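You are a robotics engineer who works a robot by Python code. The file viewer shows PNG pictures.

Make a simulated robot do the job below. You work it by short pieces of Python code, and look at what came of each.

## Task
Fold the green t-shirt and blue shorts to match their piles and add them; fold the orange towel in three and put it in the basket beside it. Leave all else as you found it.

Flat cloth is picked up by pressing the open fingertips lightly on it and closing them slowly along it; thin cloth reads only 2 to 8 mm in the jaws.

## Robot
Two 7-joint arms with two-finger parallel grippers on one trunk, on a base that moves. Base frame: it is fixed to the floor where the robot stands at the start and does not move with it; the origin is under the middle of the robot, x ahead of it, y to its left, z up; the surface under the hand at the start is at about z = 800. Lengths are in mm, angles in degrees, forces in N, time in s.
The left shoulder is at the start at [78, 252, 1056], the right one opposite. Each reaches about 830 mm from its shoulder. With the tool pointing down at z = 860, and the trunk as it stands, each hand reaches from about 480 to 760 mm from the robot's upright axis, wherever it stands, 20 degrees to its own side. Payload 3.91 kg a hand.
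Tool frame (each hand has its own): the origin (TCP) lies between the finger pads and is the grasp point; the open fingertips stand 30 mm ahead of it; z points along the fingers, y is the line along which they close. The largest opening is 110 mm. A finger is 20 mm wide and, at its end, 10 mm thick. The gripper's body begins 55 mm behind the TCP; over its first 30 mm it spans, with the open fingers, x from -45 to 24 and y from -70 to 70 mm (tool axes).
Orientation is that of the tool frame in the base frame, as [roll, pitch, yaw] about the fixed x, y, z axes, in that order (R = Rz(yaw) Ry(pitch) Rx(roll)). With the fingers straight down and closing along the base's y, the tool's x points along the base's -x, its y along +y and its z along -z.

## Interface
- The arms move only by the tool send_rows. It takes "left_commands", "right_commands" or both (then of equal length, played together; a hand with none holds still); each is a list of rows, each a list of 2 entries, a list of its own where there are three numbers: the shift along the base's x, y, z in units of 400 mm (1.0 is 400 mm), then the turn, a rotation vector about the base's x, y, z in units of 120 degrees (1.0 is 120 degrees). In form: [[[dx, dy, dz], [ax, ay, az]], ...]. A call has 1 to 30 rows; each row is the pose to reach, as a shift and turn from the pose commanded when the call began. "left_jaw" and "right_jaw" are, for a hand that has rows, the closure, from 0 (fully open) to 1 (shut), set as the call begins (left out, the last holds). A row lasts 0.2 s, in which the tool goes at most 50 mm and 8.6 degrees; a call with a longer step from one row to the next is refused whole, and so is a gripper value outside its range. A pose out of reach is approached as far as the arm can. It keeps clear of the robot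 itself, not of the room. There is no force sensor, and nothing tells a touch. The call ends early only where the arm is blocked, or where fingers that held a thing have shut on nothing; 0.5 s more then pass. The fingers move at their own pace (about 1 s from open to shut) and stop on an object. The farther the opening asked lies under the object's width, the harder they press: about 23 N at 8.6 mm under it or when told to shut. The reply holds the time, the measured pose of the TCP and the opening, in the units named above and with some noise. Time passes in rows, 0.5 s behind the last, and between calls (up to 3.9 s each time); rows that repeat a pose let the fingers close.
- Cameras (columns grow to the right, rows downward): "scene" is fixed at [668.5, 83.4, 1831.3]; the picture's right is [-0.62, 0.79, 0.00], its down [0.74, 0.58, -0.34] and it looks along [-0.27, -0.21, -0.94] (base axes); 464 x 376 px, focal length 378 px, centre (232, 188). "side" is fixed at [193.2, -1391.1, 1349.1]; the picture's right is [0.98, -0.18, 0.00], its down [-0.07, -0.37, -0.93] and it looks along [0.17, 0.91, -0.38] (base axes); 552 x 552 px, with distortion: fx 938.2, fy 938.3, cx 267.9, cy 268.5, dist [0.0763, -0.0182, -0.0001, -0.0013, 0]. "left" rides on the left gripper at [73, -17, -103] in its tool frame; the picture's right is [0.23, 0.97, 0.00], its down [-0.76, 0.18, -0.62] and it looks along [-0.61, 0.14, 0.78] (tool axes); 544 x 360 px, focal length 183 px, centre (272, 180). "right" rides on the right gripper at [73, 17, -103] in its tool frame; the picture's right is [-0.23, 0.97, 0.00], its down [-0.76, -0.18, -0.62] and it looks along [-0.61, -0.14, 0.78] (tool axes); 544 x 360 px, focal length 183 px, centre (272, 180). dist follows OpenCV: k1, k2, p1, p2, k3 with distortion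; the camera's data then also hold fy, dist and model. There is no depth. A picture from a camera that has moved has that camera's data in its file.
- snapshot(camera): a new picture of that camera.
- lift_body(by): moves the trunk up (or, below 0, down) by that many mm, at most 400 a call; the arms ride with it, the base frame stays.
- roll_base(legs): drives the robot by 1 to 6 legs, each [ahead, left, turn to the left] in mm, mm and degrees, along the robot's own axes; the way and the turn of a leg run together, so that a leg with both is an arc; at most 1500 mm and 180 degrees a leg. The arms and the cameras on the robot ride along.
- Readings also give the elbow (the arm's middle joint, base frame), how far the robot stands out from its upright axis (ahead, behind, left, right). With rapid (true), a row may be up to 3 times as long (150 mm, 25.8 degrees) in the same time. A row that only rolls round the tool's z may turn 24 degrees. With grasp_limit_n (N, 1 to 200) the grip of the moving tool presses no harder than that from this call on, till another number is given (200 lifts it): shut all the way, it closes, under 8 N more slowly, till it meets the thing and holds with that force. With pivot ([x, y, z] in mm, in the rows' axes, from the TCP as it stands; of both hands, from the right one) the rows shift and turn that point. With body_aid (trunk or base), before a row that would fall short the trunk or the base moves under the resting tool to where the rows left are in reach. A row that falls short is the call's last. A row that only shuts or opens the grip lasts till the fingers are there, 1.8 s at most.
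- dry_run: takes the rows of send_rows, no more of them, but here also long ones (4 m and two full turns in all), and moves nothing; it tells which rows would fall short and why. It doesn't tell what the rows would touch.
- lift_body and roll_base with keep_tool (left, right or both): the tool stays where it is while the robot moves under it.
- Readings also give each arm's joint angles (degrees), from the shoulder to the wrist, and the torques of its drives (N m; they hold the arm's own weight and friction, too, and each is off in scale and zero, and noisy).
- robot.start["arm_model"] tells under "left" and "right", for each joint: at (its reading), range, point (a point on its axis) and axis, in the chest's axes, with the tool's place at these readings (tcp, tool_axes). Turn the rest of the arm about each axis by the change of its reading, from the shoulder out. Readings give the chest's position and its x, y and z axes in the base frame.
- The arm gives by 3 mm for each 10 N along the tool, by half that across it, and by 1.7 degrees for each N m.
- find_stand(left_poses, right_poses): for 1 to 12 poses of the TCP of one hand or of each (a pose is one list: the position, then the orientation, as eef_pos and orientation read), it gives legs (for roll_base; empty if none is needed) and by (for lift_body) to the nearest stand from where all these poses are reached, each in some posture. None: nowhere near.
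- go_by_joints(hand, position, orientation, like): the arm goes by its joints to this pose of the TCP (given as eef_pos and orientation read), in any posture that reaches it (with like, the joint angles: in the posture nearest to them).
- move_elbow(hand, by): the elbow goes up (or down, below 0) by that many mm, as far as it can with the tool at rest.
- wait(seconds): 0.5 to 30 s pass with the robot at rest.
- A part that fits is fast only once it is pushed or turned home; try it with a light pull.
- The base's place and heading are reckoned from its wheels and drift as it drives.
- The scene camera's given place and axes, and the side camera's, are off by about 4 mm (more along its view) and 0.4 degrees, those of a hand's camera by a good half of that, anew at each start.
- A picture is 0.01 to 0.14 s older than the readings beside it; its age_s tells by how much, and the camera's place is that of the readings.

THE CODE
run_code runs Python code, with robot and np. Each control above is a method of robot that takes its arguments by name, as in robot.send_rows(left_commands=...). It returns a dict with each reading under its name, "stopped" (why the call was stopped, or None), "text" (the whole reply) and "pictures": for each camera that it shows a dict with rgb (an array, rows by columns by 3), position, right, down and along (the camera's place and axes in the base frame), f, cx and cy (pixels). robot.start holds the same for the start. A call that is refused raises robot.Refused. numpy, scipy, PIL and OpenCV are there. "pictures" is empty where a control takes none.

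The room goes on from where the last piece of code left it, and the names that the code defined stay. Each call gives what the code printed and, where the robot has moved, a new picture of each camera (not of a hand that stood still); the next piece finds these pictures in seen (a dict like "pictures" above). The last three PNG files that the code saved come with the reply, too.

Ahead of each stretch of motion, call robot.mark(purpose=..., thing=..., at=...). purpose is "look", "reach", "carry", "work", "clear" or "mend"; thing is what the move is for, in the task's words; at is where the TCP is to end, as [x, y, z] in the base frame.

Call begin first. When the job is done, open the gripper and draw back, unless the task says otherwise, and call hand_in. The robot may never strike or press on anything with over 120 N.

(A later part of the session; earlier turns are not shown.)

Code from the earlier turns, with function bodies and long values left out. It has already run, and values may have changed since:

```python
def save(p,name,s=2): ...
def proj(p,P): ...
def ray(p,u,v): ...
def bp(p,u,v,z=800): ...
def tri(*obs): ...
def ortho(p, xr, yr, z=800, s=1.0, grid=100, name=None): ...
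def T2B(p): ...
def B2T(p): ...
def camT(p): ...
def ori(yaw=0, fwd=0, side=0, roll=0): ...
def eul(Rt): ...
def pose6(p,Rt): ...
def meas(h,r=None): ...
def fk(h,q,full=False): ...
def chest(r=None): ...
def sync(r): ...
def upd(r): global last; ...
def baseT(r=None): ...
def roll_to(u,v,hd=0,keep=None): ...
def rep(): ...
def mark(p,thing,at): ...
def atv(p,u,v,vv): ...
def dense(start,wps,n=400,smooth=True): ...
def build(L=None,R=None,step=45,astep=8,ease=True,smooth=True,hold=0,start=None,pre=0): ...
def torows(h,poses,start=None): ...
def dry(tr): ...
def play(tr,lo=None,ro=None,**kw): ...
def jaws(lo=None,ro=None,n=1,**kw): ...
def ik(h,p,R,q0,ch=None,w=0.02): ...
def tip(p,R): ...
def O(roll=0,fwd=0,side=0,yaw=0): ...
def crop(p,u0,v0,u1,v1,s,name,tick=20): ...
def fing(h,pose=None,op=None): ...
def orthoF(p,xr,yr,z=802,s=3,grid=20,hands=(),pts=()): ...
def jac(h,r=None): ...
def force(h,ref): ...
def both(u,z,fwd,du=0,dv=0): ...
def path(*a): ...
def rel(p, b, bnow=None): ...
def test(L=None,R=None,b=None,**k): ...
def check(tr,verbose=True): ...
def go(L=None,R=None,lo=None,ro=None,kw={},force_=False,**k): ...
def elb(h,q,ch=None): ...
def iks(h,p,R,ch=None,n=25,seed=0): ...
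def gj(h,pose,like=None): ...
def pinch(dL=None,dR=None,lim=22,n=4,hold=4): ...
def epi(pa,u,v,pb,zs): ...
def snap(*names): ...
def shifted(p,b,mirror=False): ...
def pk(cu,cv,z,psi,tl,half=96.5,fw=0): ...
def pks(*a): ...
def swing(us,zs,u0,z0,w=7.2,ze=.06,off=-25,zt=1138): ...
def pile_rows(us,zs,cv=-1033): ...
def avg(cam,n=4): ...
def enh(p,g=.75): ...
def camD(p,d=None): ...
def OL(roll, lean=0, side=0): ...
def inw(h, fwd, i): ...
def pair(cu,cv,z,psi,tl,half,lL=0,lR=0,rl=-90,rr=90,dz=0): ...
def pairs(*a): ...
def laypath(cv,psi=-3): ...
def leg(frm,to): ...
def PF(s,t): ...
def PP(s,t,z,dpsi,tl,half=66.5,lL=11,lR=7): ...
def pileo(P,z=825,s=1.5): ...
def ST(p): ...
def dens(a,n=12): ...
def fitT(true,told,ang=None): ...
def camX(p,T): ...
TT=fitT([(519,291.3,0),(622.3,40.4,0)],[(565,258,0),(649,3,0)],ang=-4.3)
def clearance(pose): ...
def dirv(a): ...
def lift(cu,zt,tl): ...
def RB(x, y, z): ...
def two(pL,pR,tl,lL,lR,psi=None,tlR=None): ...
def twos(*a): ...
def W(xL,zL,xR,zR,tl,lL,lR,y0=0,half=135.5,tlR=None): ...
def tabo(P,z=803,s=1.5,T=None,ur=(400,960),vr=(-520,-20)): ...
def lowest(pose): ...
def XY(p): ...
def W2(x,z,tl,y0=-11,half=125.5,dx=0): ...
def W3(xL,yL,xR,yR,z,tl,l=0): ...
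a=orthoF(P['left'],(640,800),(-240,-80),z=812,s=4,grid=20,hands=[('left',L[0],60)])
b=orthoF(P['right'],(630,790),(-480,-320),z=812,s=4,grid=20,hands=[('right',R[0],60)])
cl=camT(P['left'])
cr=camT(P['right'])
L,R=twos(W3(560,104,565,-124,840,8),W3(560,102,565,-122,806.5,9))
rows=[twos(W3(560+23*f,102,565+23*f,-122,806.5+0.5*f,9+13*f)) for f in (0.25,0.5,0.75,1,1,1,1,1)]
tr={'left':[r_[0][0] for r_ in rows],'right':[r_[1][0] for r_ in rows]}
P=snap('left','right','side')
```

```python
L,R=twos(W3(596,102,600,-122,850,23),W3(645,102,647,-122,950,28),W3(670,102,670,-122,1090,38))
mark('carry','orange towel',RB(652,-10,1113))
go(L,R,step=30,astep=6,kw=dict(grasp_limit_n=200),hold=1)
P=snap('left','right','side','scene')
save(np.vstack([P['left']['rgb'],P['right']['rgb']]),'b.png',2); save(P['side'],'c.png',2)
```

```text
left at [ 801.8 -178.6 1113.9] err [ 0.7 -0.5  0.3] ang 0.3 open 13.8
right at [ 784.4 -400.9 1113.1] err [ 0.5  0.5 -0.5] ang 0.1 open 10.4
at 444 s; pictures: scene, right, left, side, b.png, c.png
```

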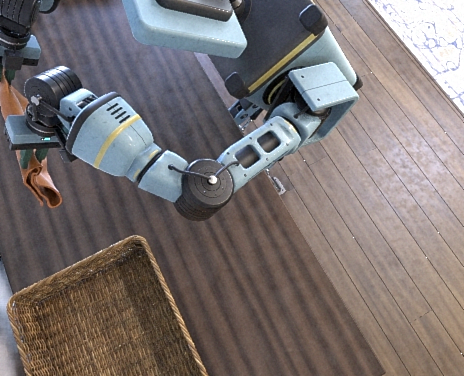

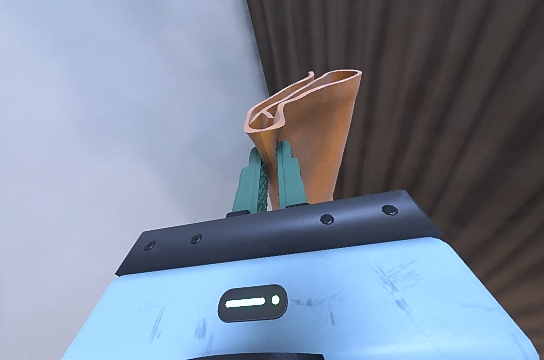

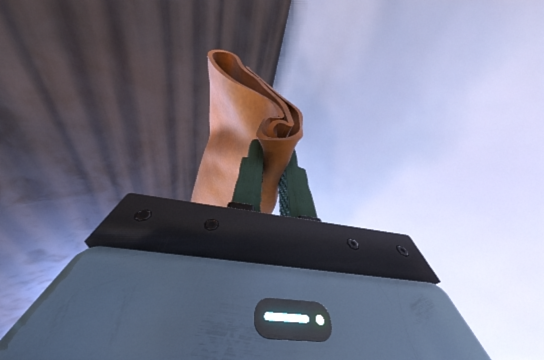

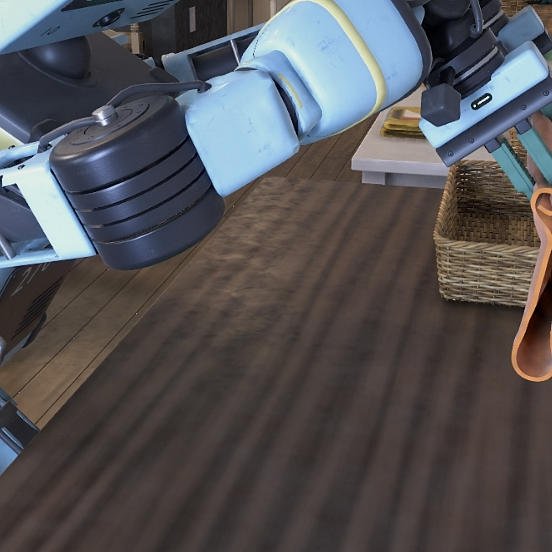

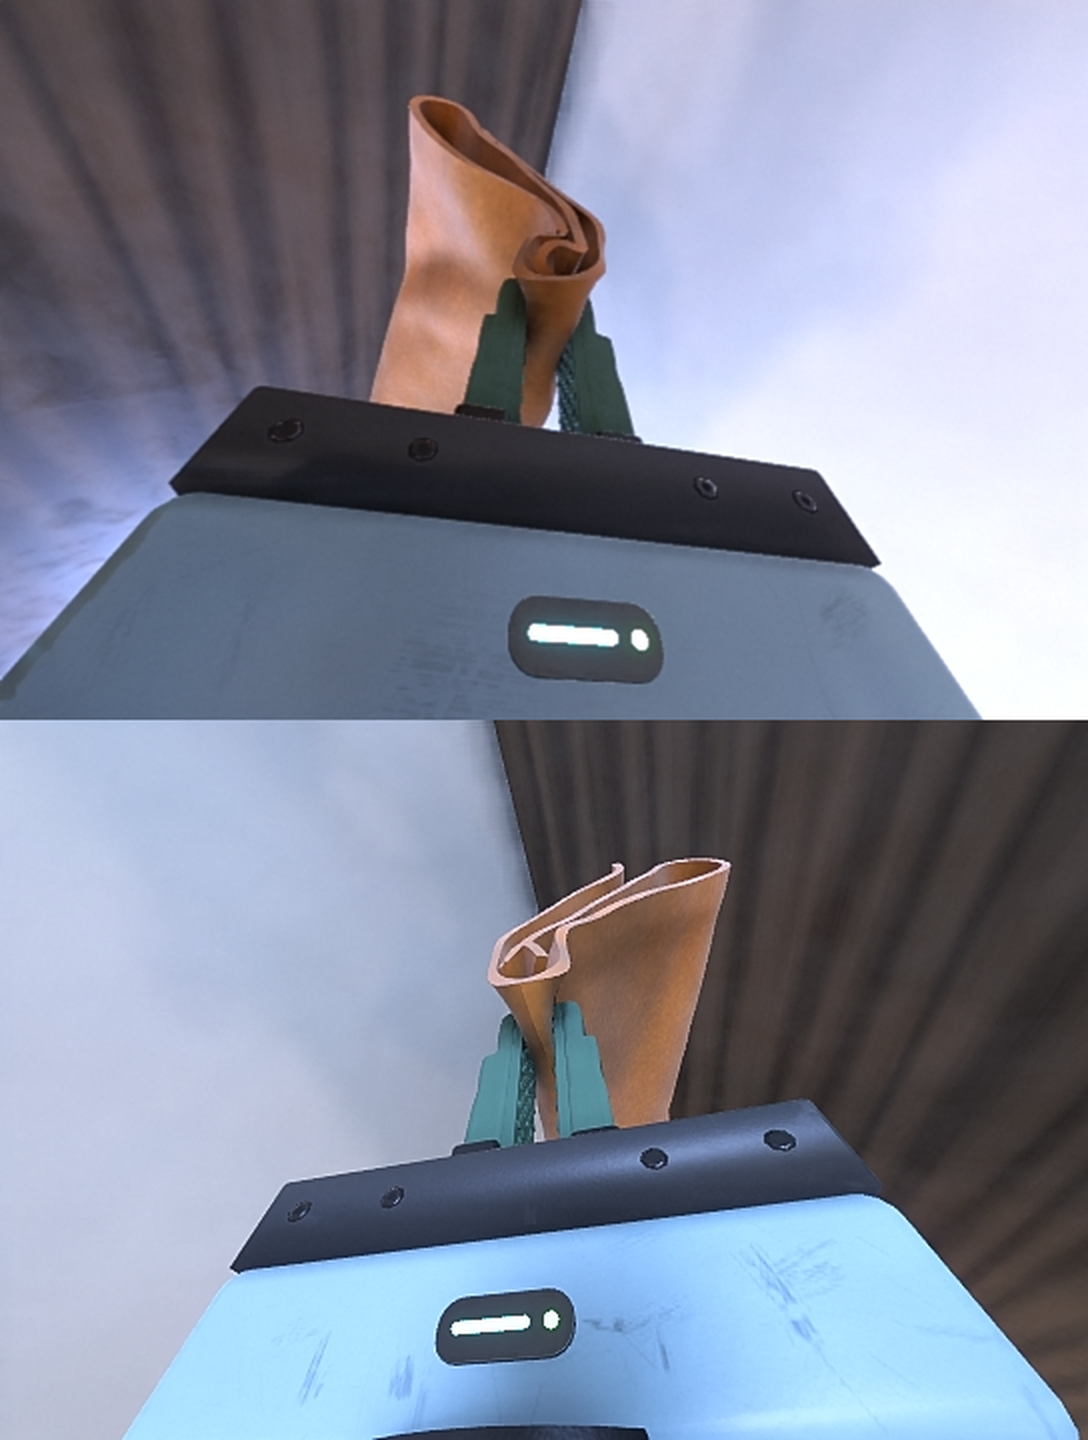

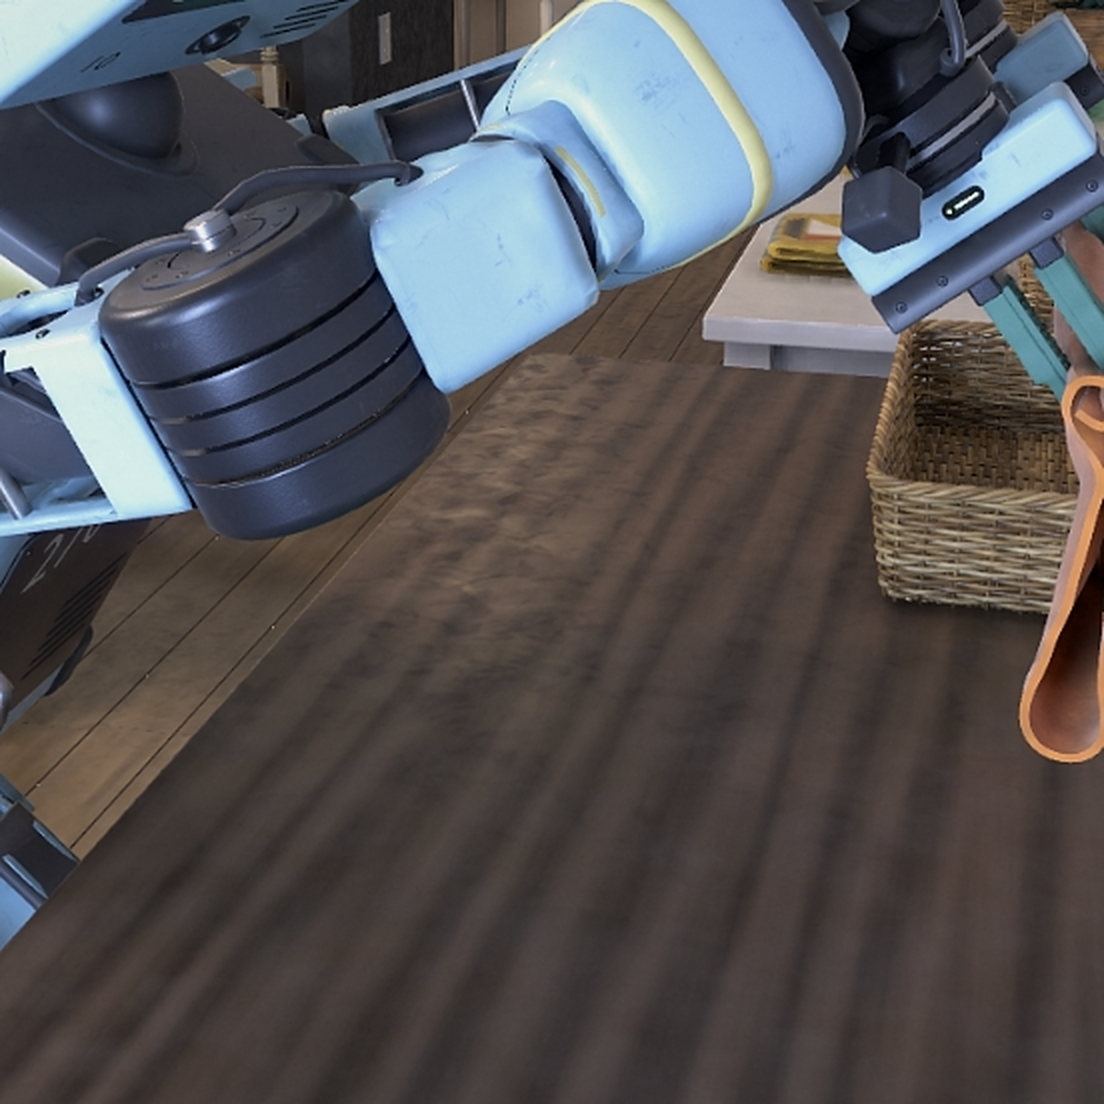

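```python
cs=camX(P['side'],TT); cl=camT(P['left']); cr=camT(P['right'])
print('right bottom',tri((cs,533,381),(cr,361,72)))
for y in (125,135): print('left bottom',XY(atv(cl,208,52,RB(670,y,0)[1])))
wp=[W3(745,102,745,-122,1050,48),W3(775,102,775,-122,990,52),W3(740,102,740,-122,935,44),W3(690,102,690,-122,880,32),W3(645,102,645,-122,832,18)]
L,R=twos(*wp); test(L,R)
```

```text
right bottom (array([ 797.2, -411.3,  910. ]), [5.877324304467682, 5.8773243044676295])
left bottom [720.8 128.9 843.8]
left bottom [695.5 137.  903.3]
None every row is in reach
at 446 s; pictures: scene, side
```

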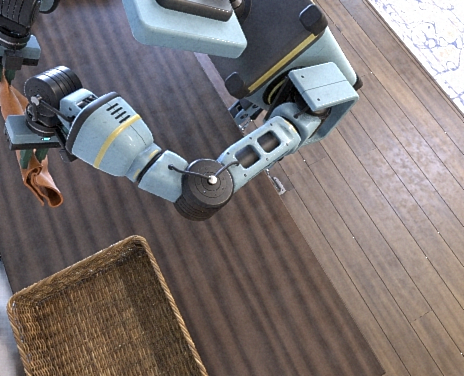

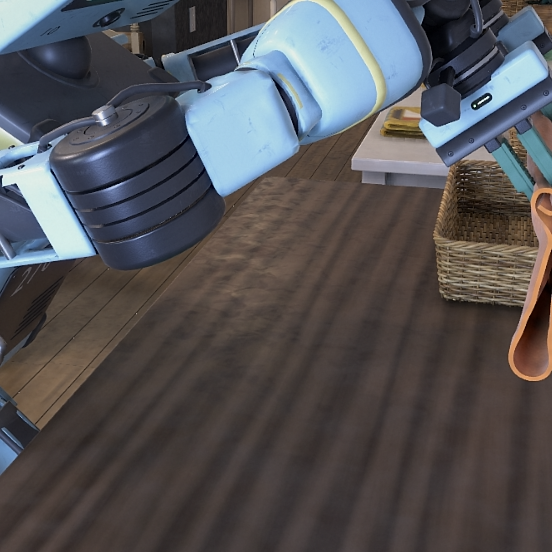

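```python
L,R=twos(W3(680,102,680,-122,1122,41))
mark('carry','orange towel',(865,215,1145))
go(L,R,step=20)
lg=leg((135,-228,-0.1),(165,266,0)); print(lg)
r=upd(robot.roll_base(legs=[lg])); sync(r); print(r['stopped']); rep()
```

```text
left at [ 810.1 -179.3 1144. ] err [ 0.3 -0.5 -0.6] ang 0.3 open 13.8
right at [ 793.  -401.6 1144. ] err [ 0.3  0.5 -0.6] ang 0.3 open 10.4
[29.56889605932152, 494.02605453793575, 0.1]
None
left [ 880.4  313.2 1144.2] z [ 0.7 -0.1 -0.8] y [ 0.8 -0.1  0.7] open 13.8 q [142, 21, -80, 79, 70, -89, -33] elb [ 621.  577. 1177.]
right [ 862.    90.3 1143.9] z [ 0.7 -0.1 -0.8] y [-0.8  0.1 -0.7] open 10.4 q [142, 24, -80, 82, 71, -88, -34] elb [ 558. -124. 1174.]
t 451.9 base [217.9 265.5  -4.6] chest [ 277.  262. 1073.] out [690.0, 310.0, 420.0, 440.0] trunk [-325.0, 190.0]
at 452 s; pictures: scene, right, left, side
```

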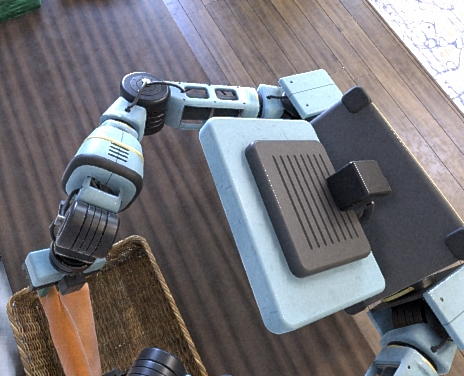

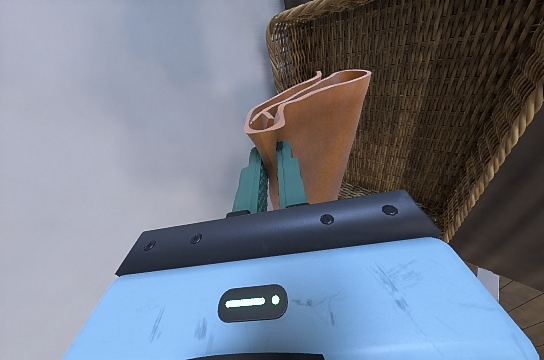

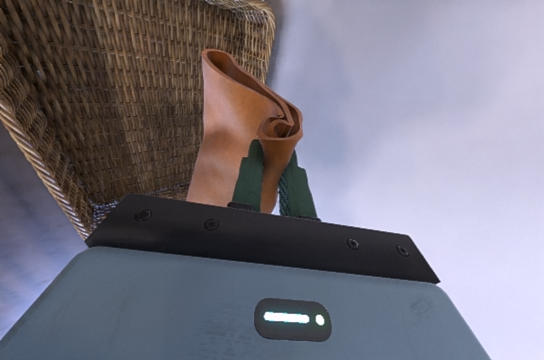

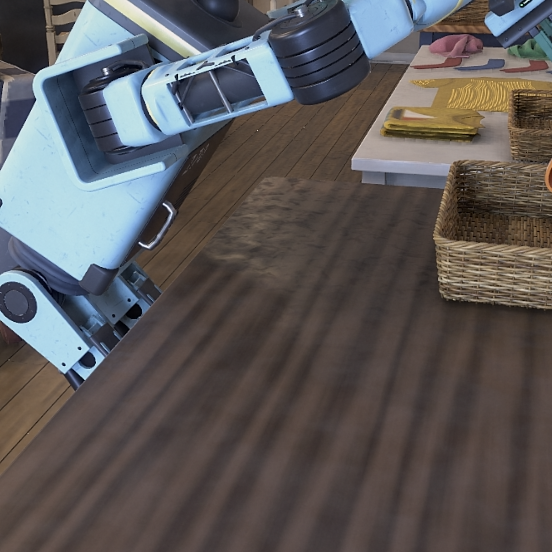

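```python
PL=avg('left',3); PR=avg('right',3); S1=avg('scene',4); S2=avg('side',3)
save(np.vstack([PL['rgb'],PR['rgb']]),'b.png',2)
a=orthoF(PL,(660,1100),(-50,480),z=893,s=1.5,grid=50,hands=['left','right']); b=orthoF(PR,(660,1100),(-50,480),z=893,s=1.5,grid=50,hands=['left','right'])
save(np.hstack([a,b]),'a.png',1); save(S2,'c.png',2)
```

```text
at 453 s; pictures: b.png, a.png, c.png
```

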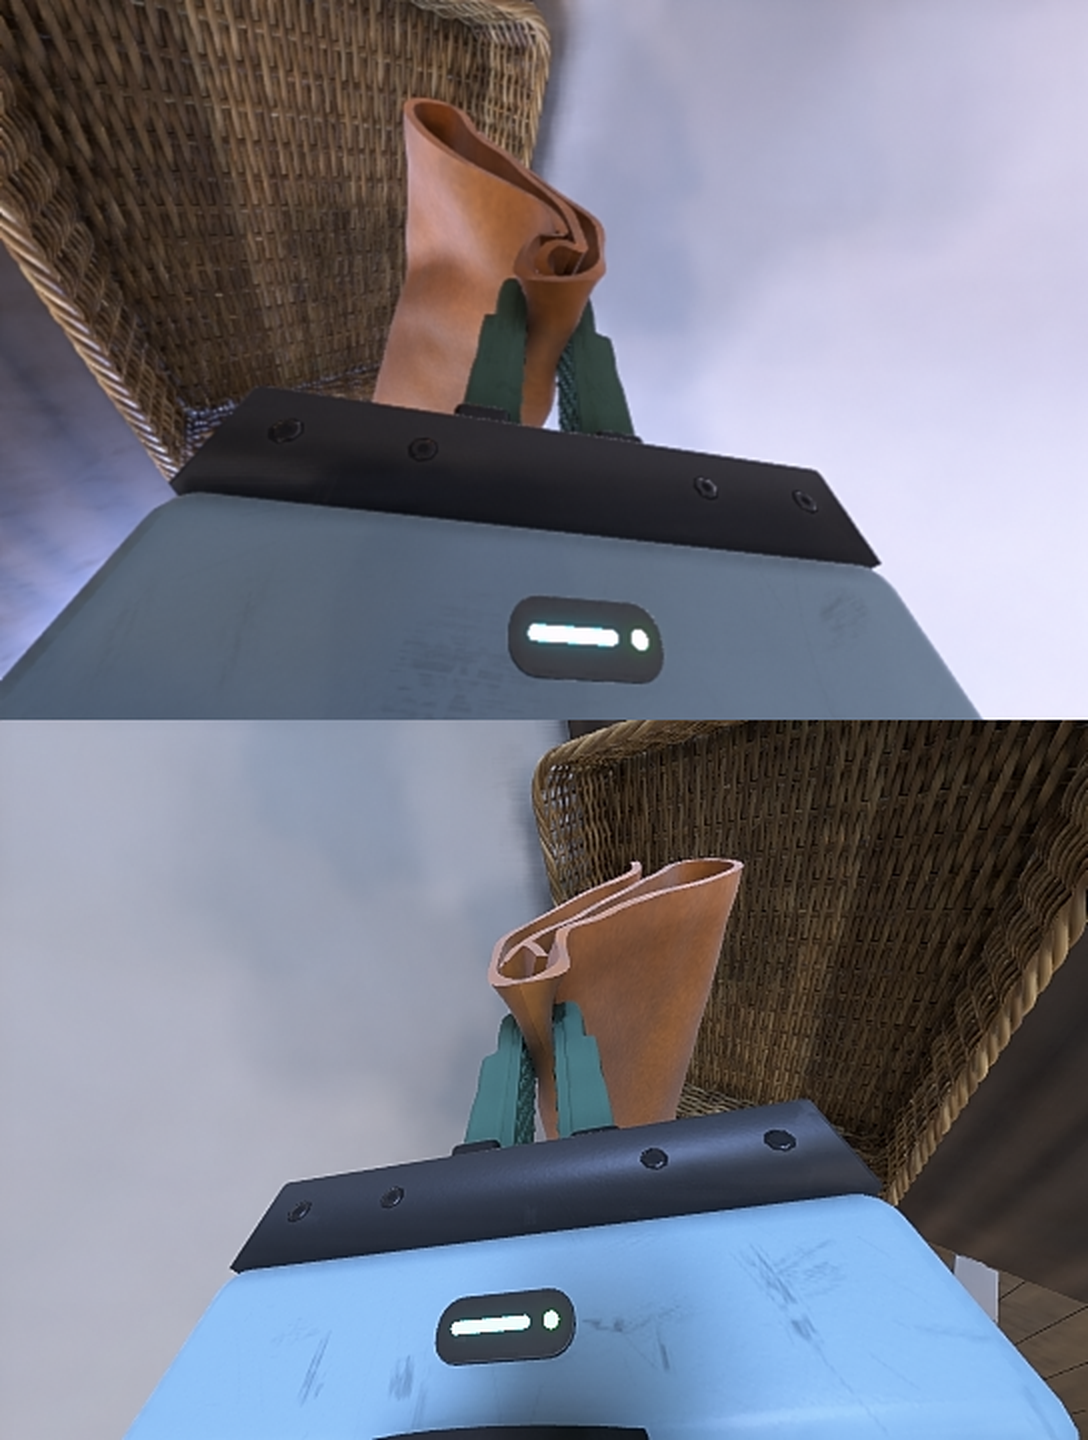

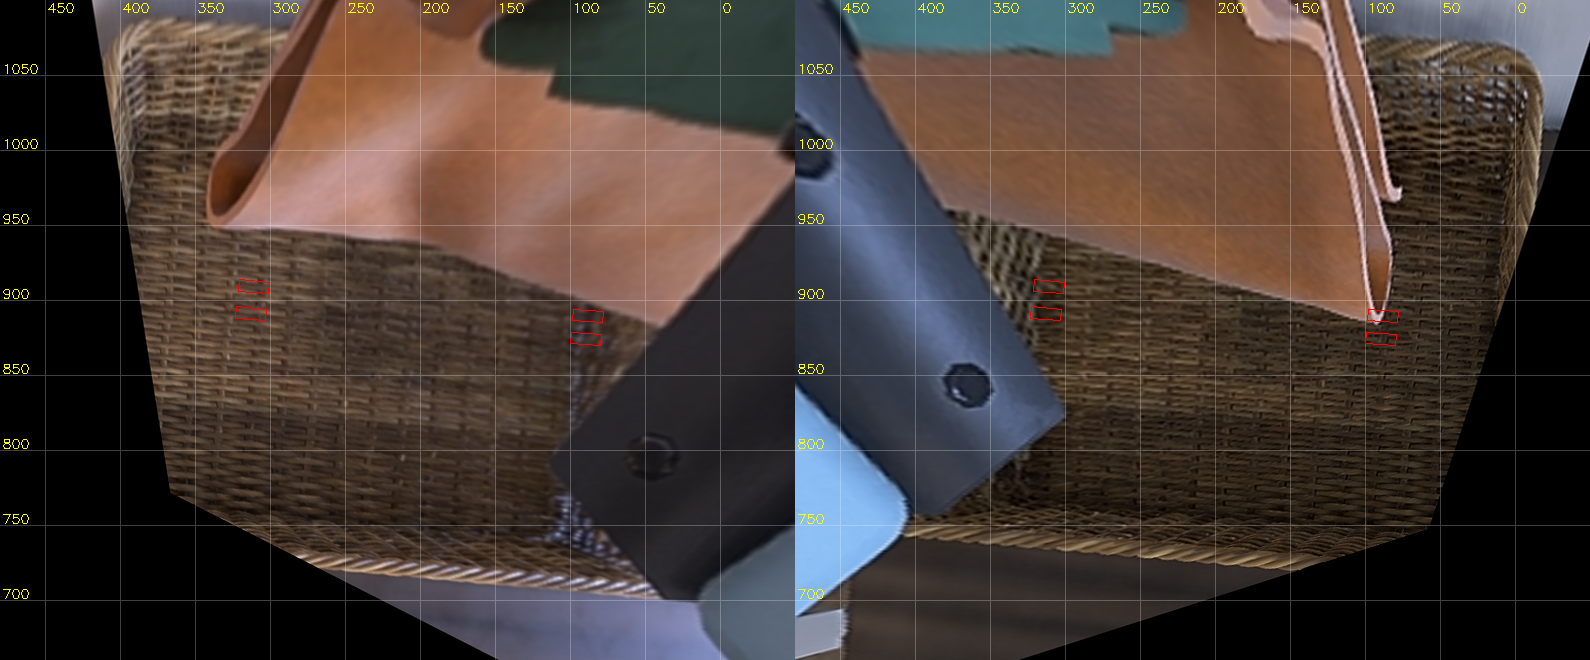

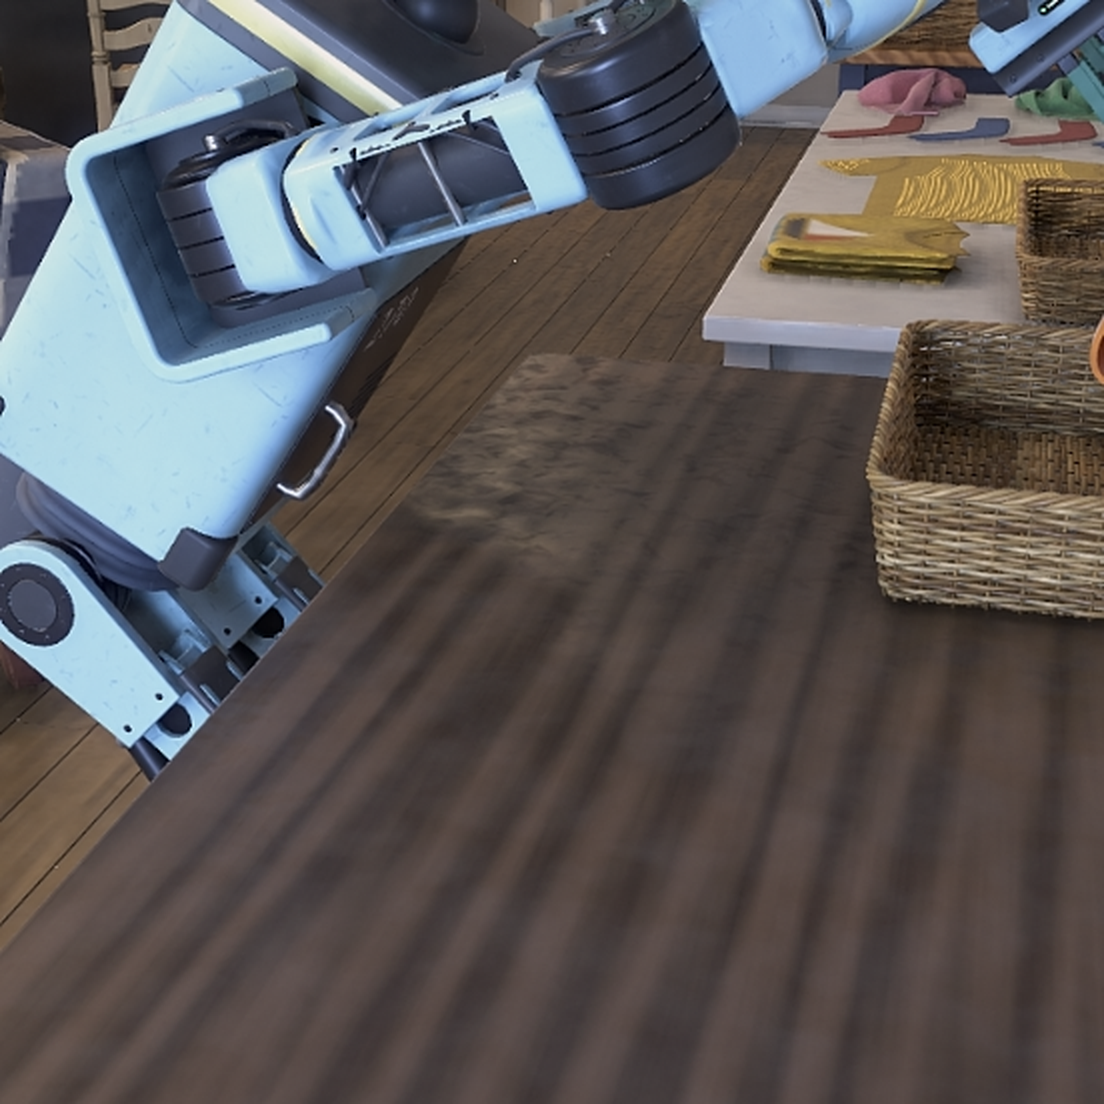

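```python
yl,yr=105,-119
wp=[W3(748,yl,752,yr,1065,47),W3(780,yl,786,yr,998,50),W3(745,yl,748,yr,945,42),W3(690,yl,691,yr,885,28),W3(645,yl,645,yr,840,15),W3(622,yl,622,yr,824,10)]
L,R=twos(*wp); test(L,R)
rimpts=np.vstack([dens(np.array([(514,-200),(514,192),(842,192),(842,-200),(514,-200)],float),40)])
rimT=np.array([RB(x,y,z) for x,y in rimpts for z in (860,880,898)])
def clr(pose,h):
    p,R_=pose; q=(rimT-p)@R_
    d1=np.linalg.norm(np.maximum(np.abs(q-[-10.5,0,-105])-[34.5,70,50],0),axis=1).min()
    d2=np.linalg.norm(q-[80,-17 if h=='left' else 17,-108],axis=1).min()-25
    return round(min(d1,d2))
tr=build(L,R,step=26); print({h:[clr(p,h) for p in v] for h,v in tr.items()})
```

```text
None every row is in reach
{'left': [243, 228, 210, 190, 170, 149, 127, 109, 98, 88, 80, 74, 69, 60, 44, 31, 24], 'right': [240, 225, 208, 188, 168, 146, 124, 106, 94, 84, 76, 69, 63, 60, 44, 31, 24]}
at 453 s; pictures: scene, side
```

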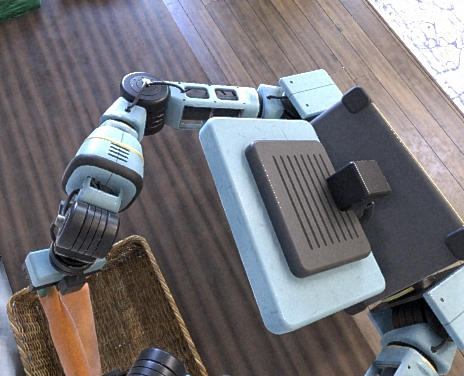

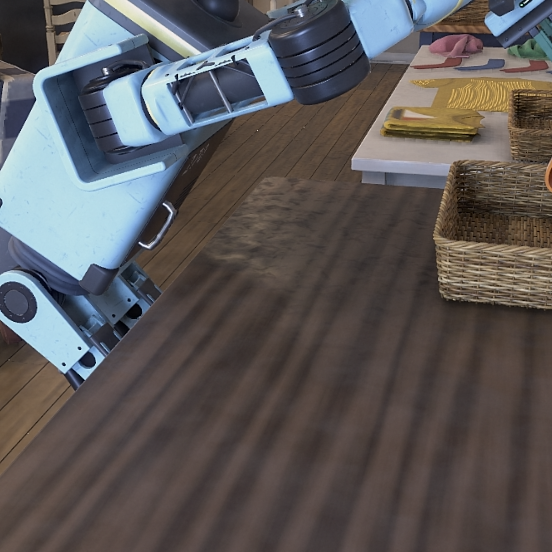

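```python
mark('carry','orange towel',RB(617,-7,854))
go(L,R,step=24,astep=5)
P=snap('left','right','side','scene')
save(np.vstack([P['left']['rgb'],P['right']['rgb']]),'b.png',2); crop(P['scene'],0,220,230,376,5,'a.png')
```

```text
left at [840.2 321.2 853.6] err [-0.9  0.4  0.1] ang 0.3 open 14.3
right at [822.6  98.1 854.2] err [-0.6  0.6  0.7] ang 0.1 open 10.0
at 457 s; pictures: scene, right, left, side, b.png, a.png
```

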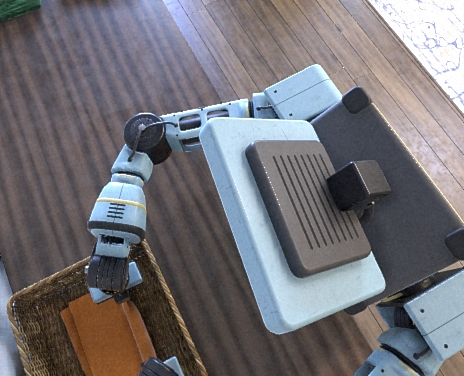

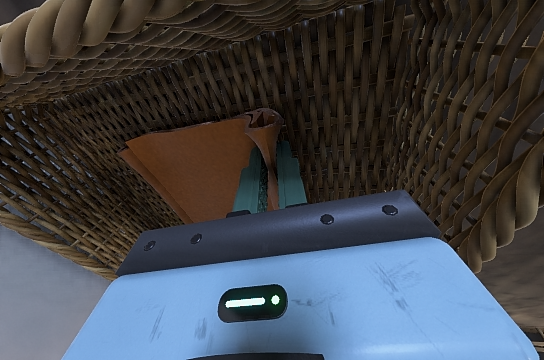

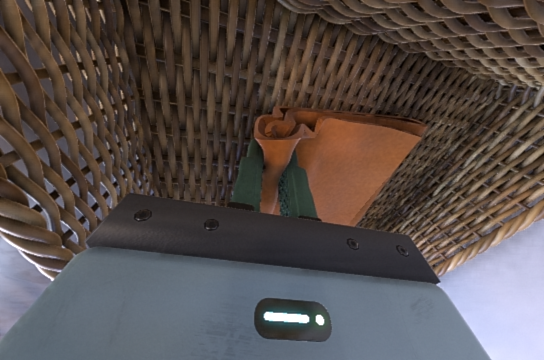

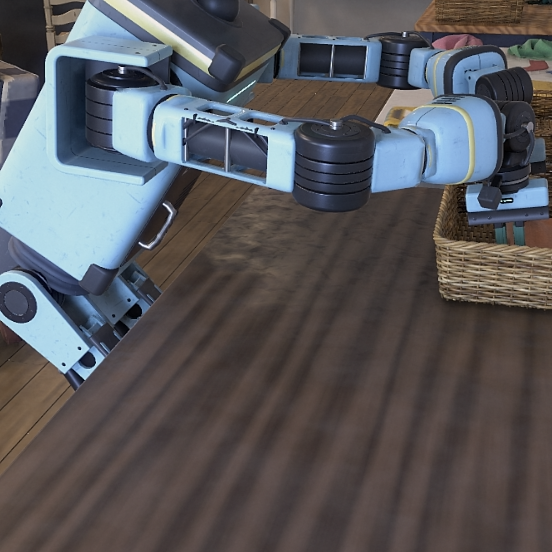

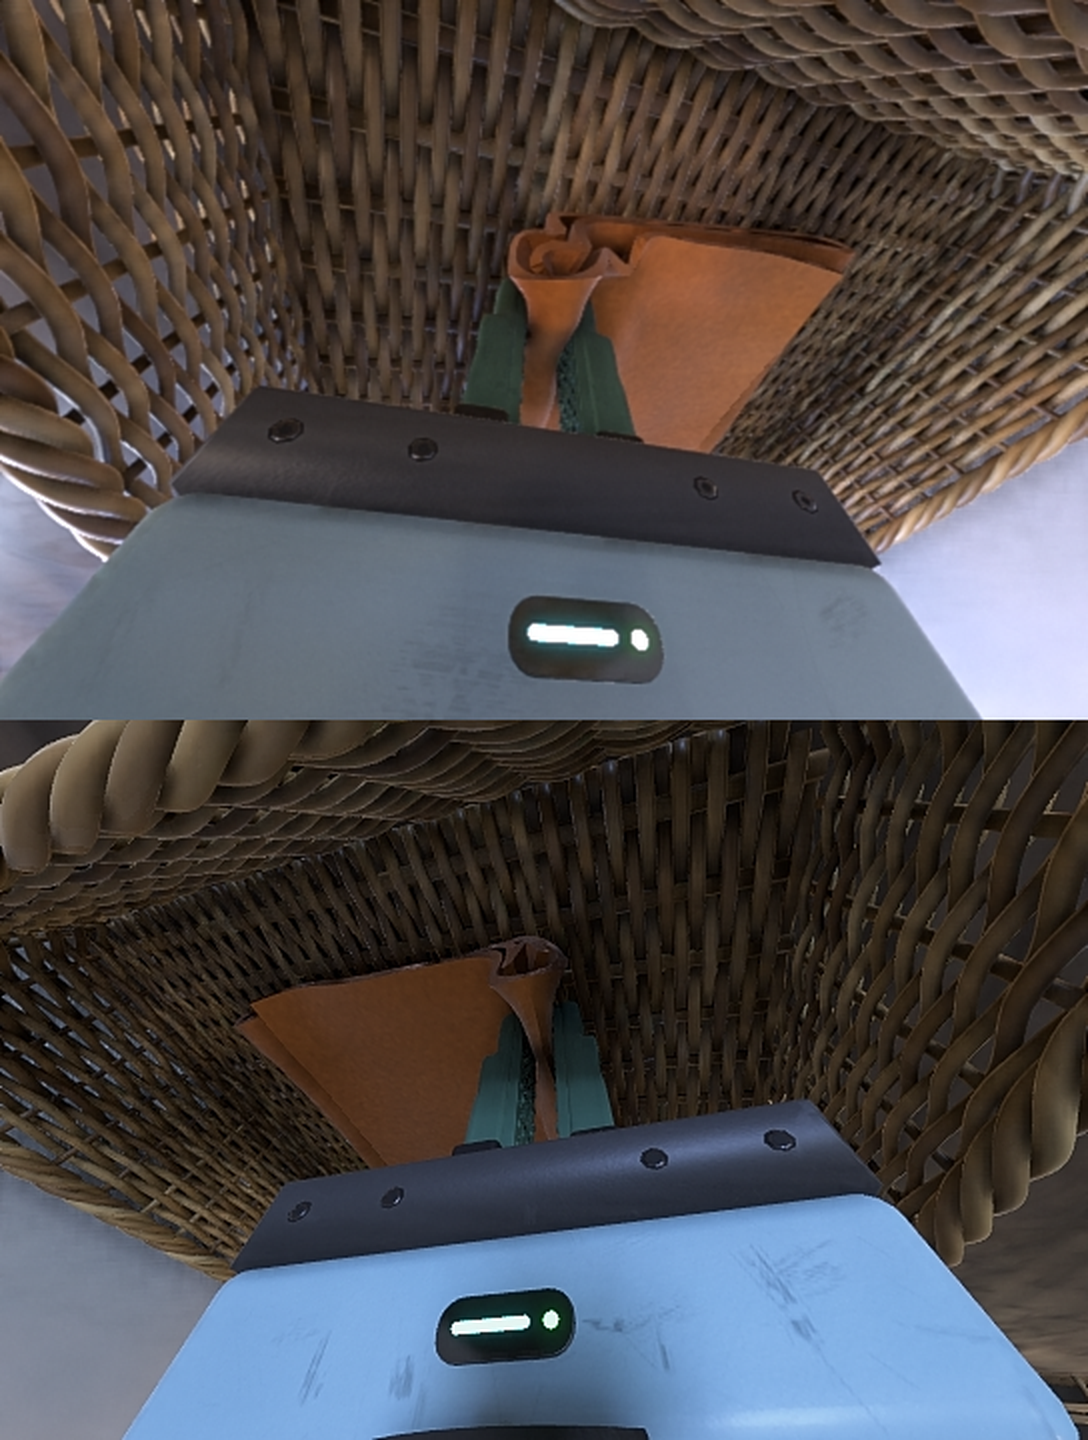

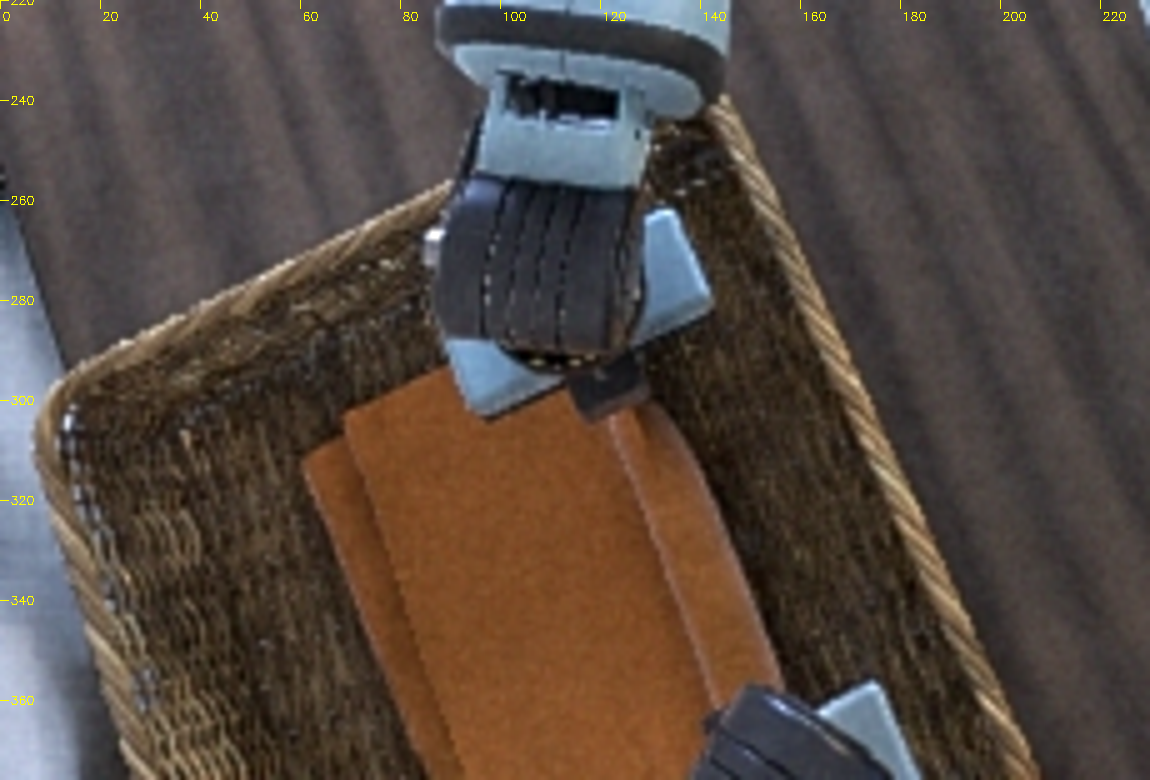

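```python
mark('clear','orange towel',RB(600,-7,1030))
L,R=twos(W3(614,yl,614,yr,826,8)); tr=build(L,R,step=4); play(tr,56,56)
L,R=twos(W3(612,yl,612,yr,880,8),W3(610,yl+15,610,yr-15,1000,14))
go(L,R,step=32)
P=snap('left','right','side','scene')
save(np.vstack([P['left']['rgb'],P['right']['rgb']]),'b.png',2); crop(P['scene'],0,220,230,376,5,'a.png')
a=orthoF(P['left'],(720,1080),(0,420),z=820,s=2,grid=50); b=orthoF(P['right'],(720,1080),(0,420),z=820,s=2,grid=50)
save(enh(np.hstack([a,b]),0.7),'c.png',1)
```

```text
left at [834.2 321.7 856. ] err [0.  0.2 0.3] ang 0.3 open 56.1
right at [815.7  99.2 855.9] err [-0.5  1.   0.2] ang 0.2 open 56.4
left at [ 827.8  337.2 1029.1] err [-0.5  0.1 -0. ] ang 0.1 open 56.1
right at [ 807.8   84.6 1029.3] err [-0.2  0.7  0.2] ang 0.3 open 56.4
Traceback (most recent call last):
  File "code209", line 8, in <module>
    save(enh(np.hstack([a,b]),0.7),'c.png',1)
         ~~~^^^^^^^^^^^^^^^^^^^^^^
  File "code94", line 4, in enh
    q=dict(p);im=p['rgb'].astype(np.float32)/255;im=im**g
ValueError: dictionary update sequence element #0 has length 1680; 2 is required
at 460 s; pictures: scene, right, left, side, b.png, a.png
```

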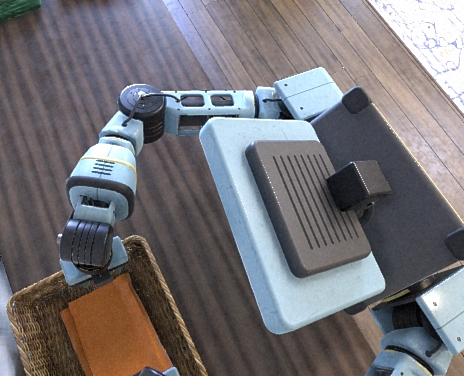

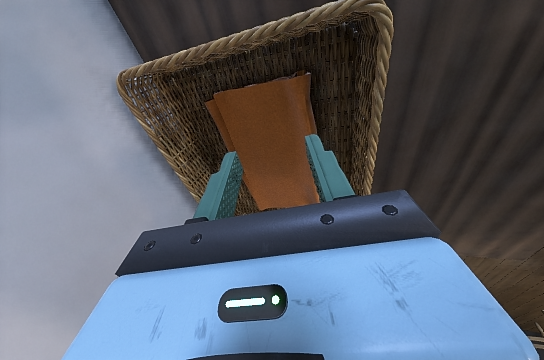

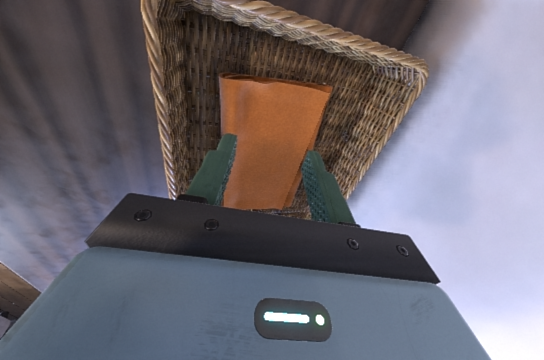

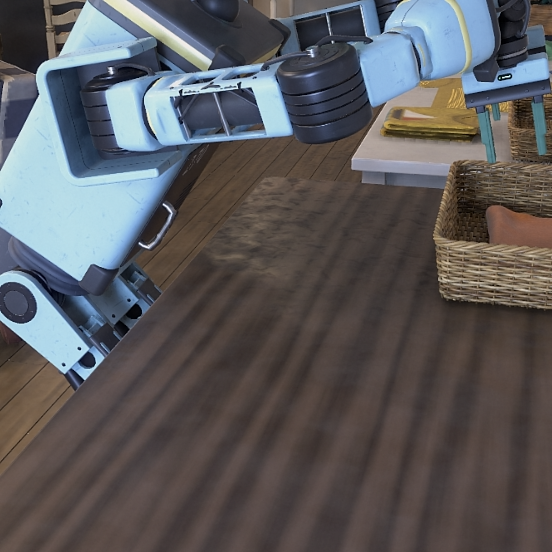

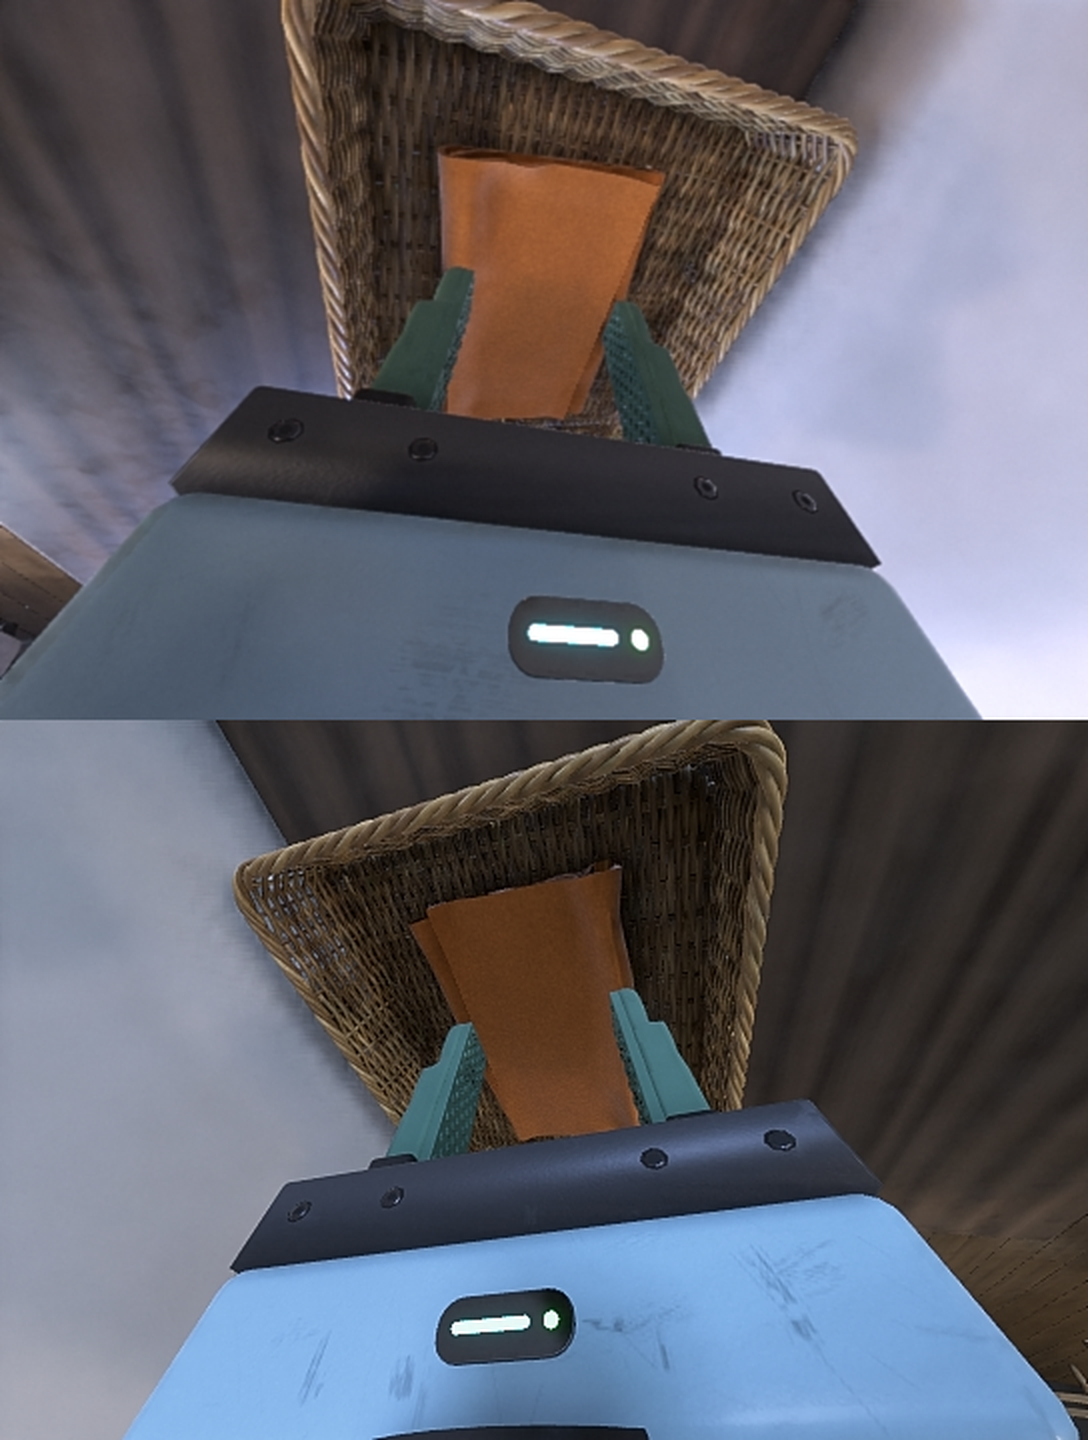

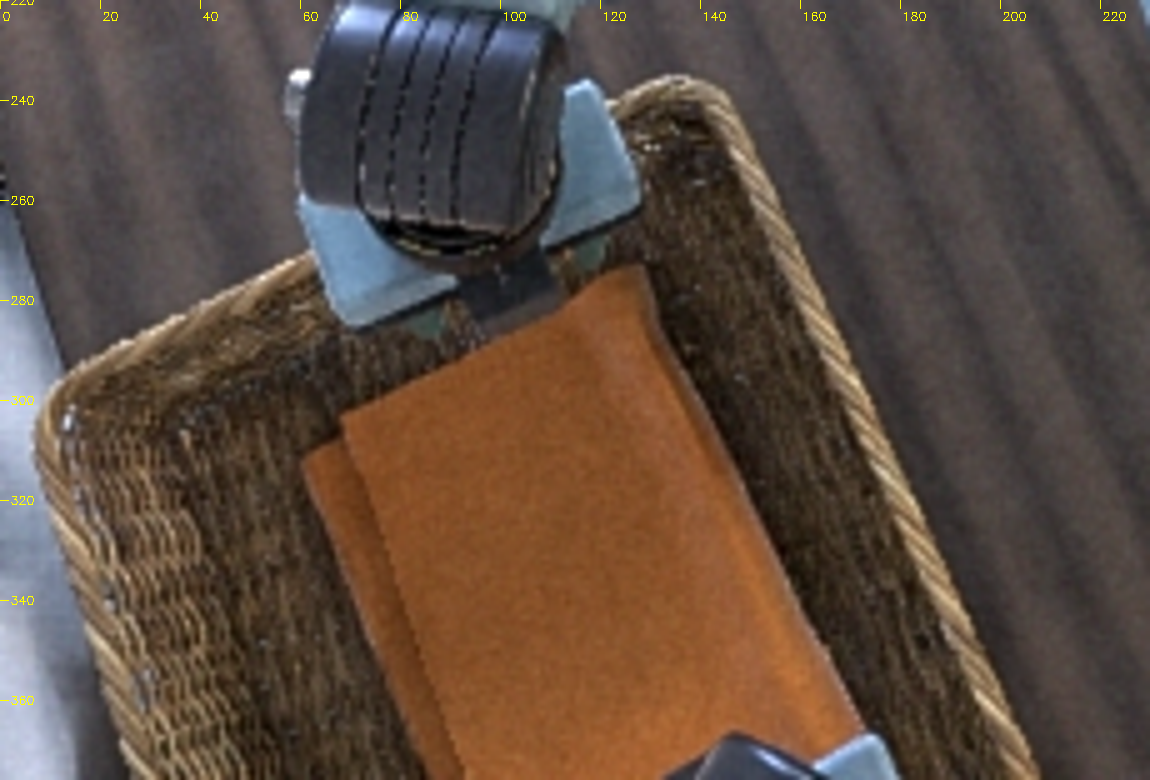

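```python
PL=avg('left',4); PR=avg('right',4); cl=camT(PL); cr=camT(PR)
a=orthoF(enh(PL,0.7),(720,1080),(0,420),z=822,s=2,grid=50); b=orthoF(enh(PR,0.6),(720,1080),(0,420),z=822,s=2,grid=50)
save(np.hstack([a,b]),'c.png',1)
save(np.vstack([crop(enh(PL,0.7),200,55,350,125,7,None),crop(enh(PR,0.55),185,55,335,125,7,None)]),'b.png',1)
print('right far top corner',tri((cl,282,208),(cr,214,94)))
print('left far top corner',tri((cl,330,93),(cr,261,209)))
crop(avg('side',4),430,150,552,310,6,'a.png')
```

```text
right far top corner (array([950.8,  54. , 829.4]), [2.7597345749825553, 2.7597345749823288])
left far top corner (array([976. , 345.1, 829.4]), [1.0940473378386124, 1.094047337838592])
at 460 s; pictures: c.png, b.png, a.png
```

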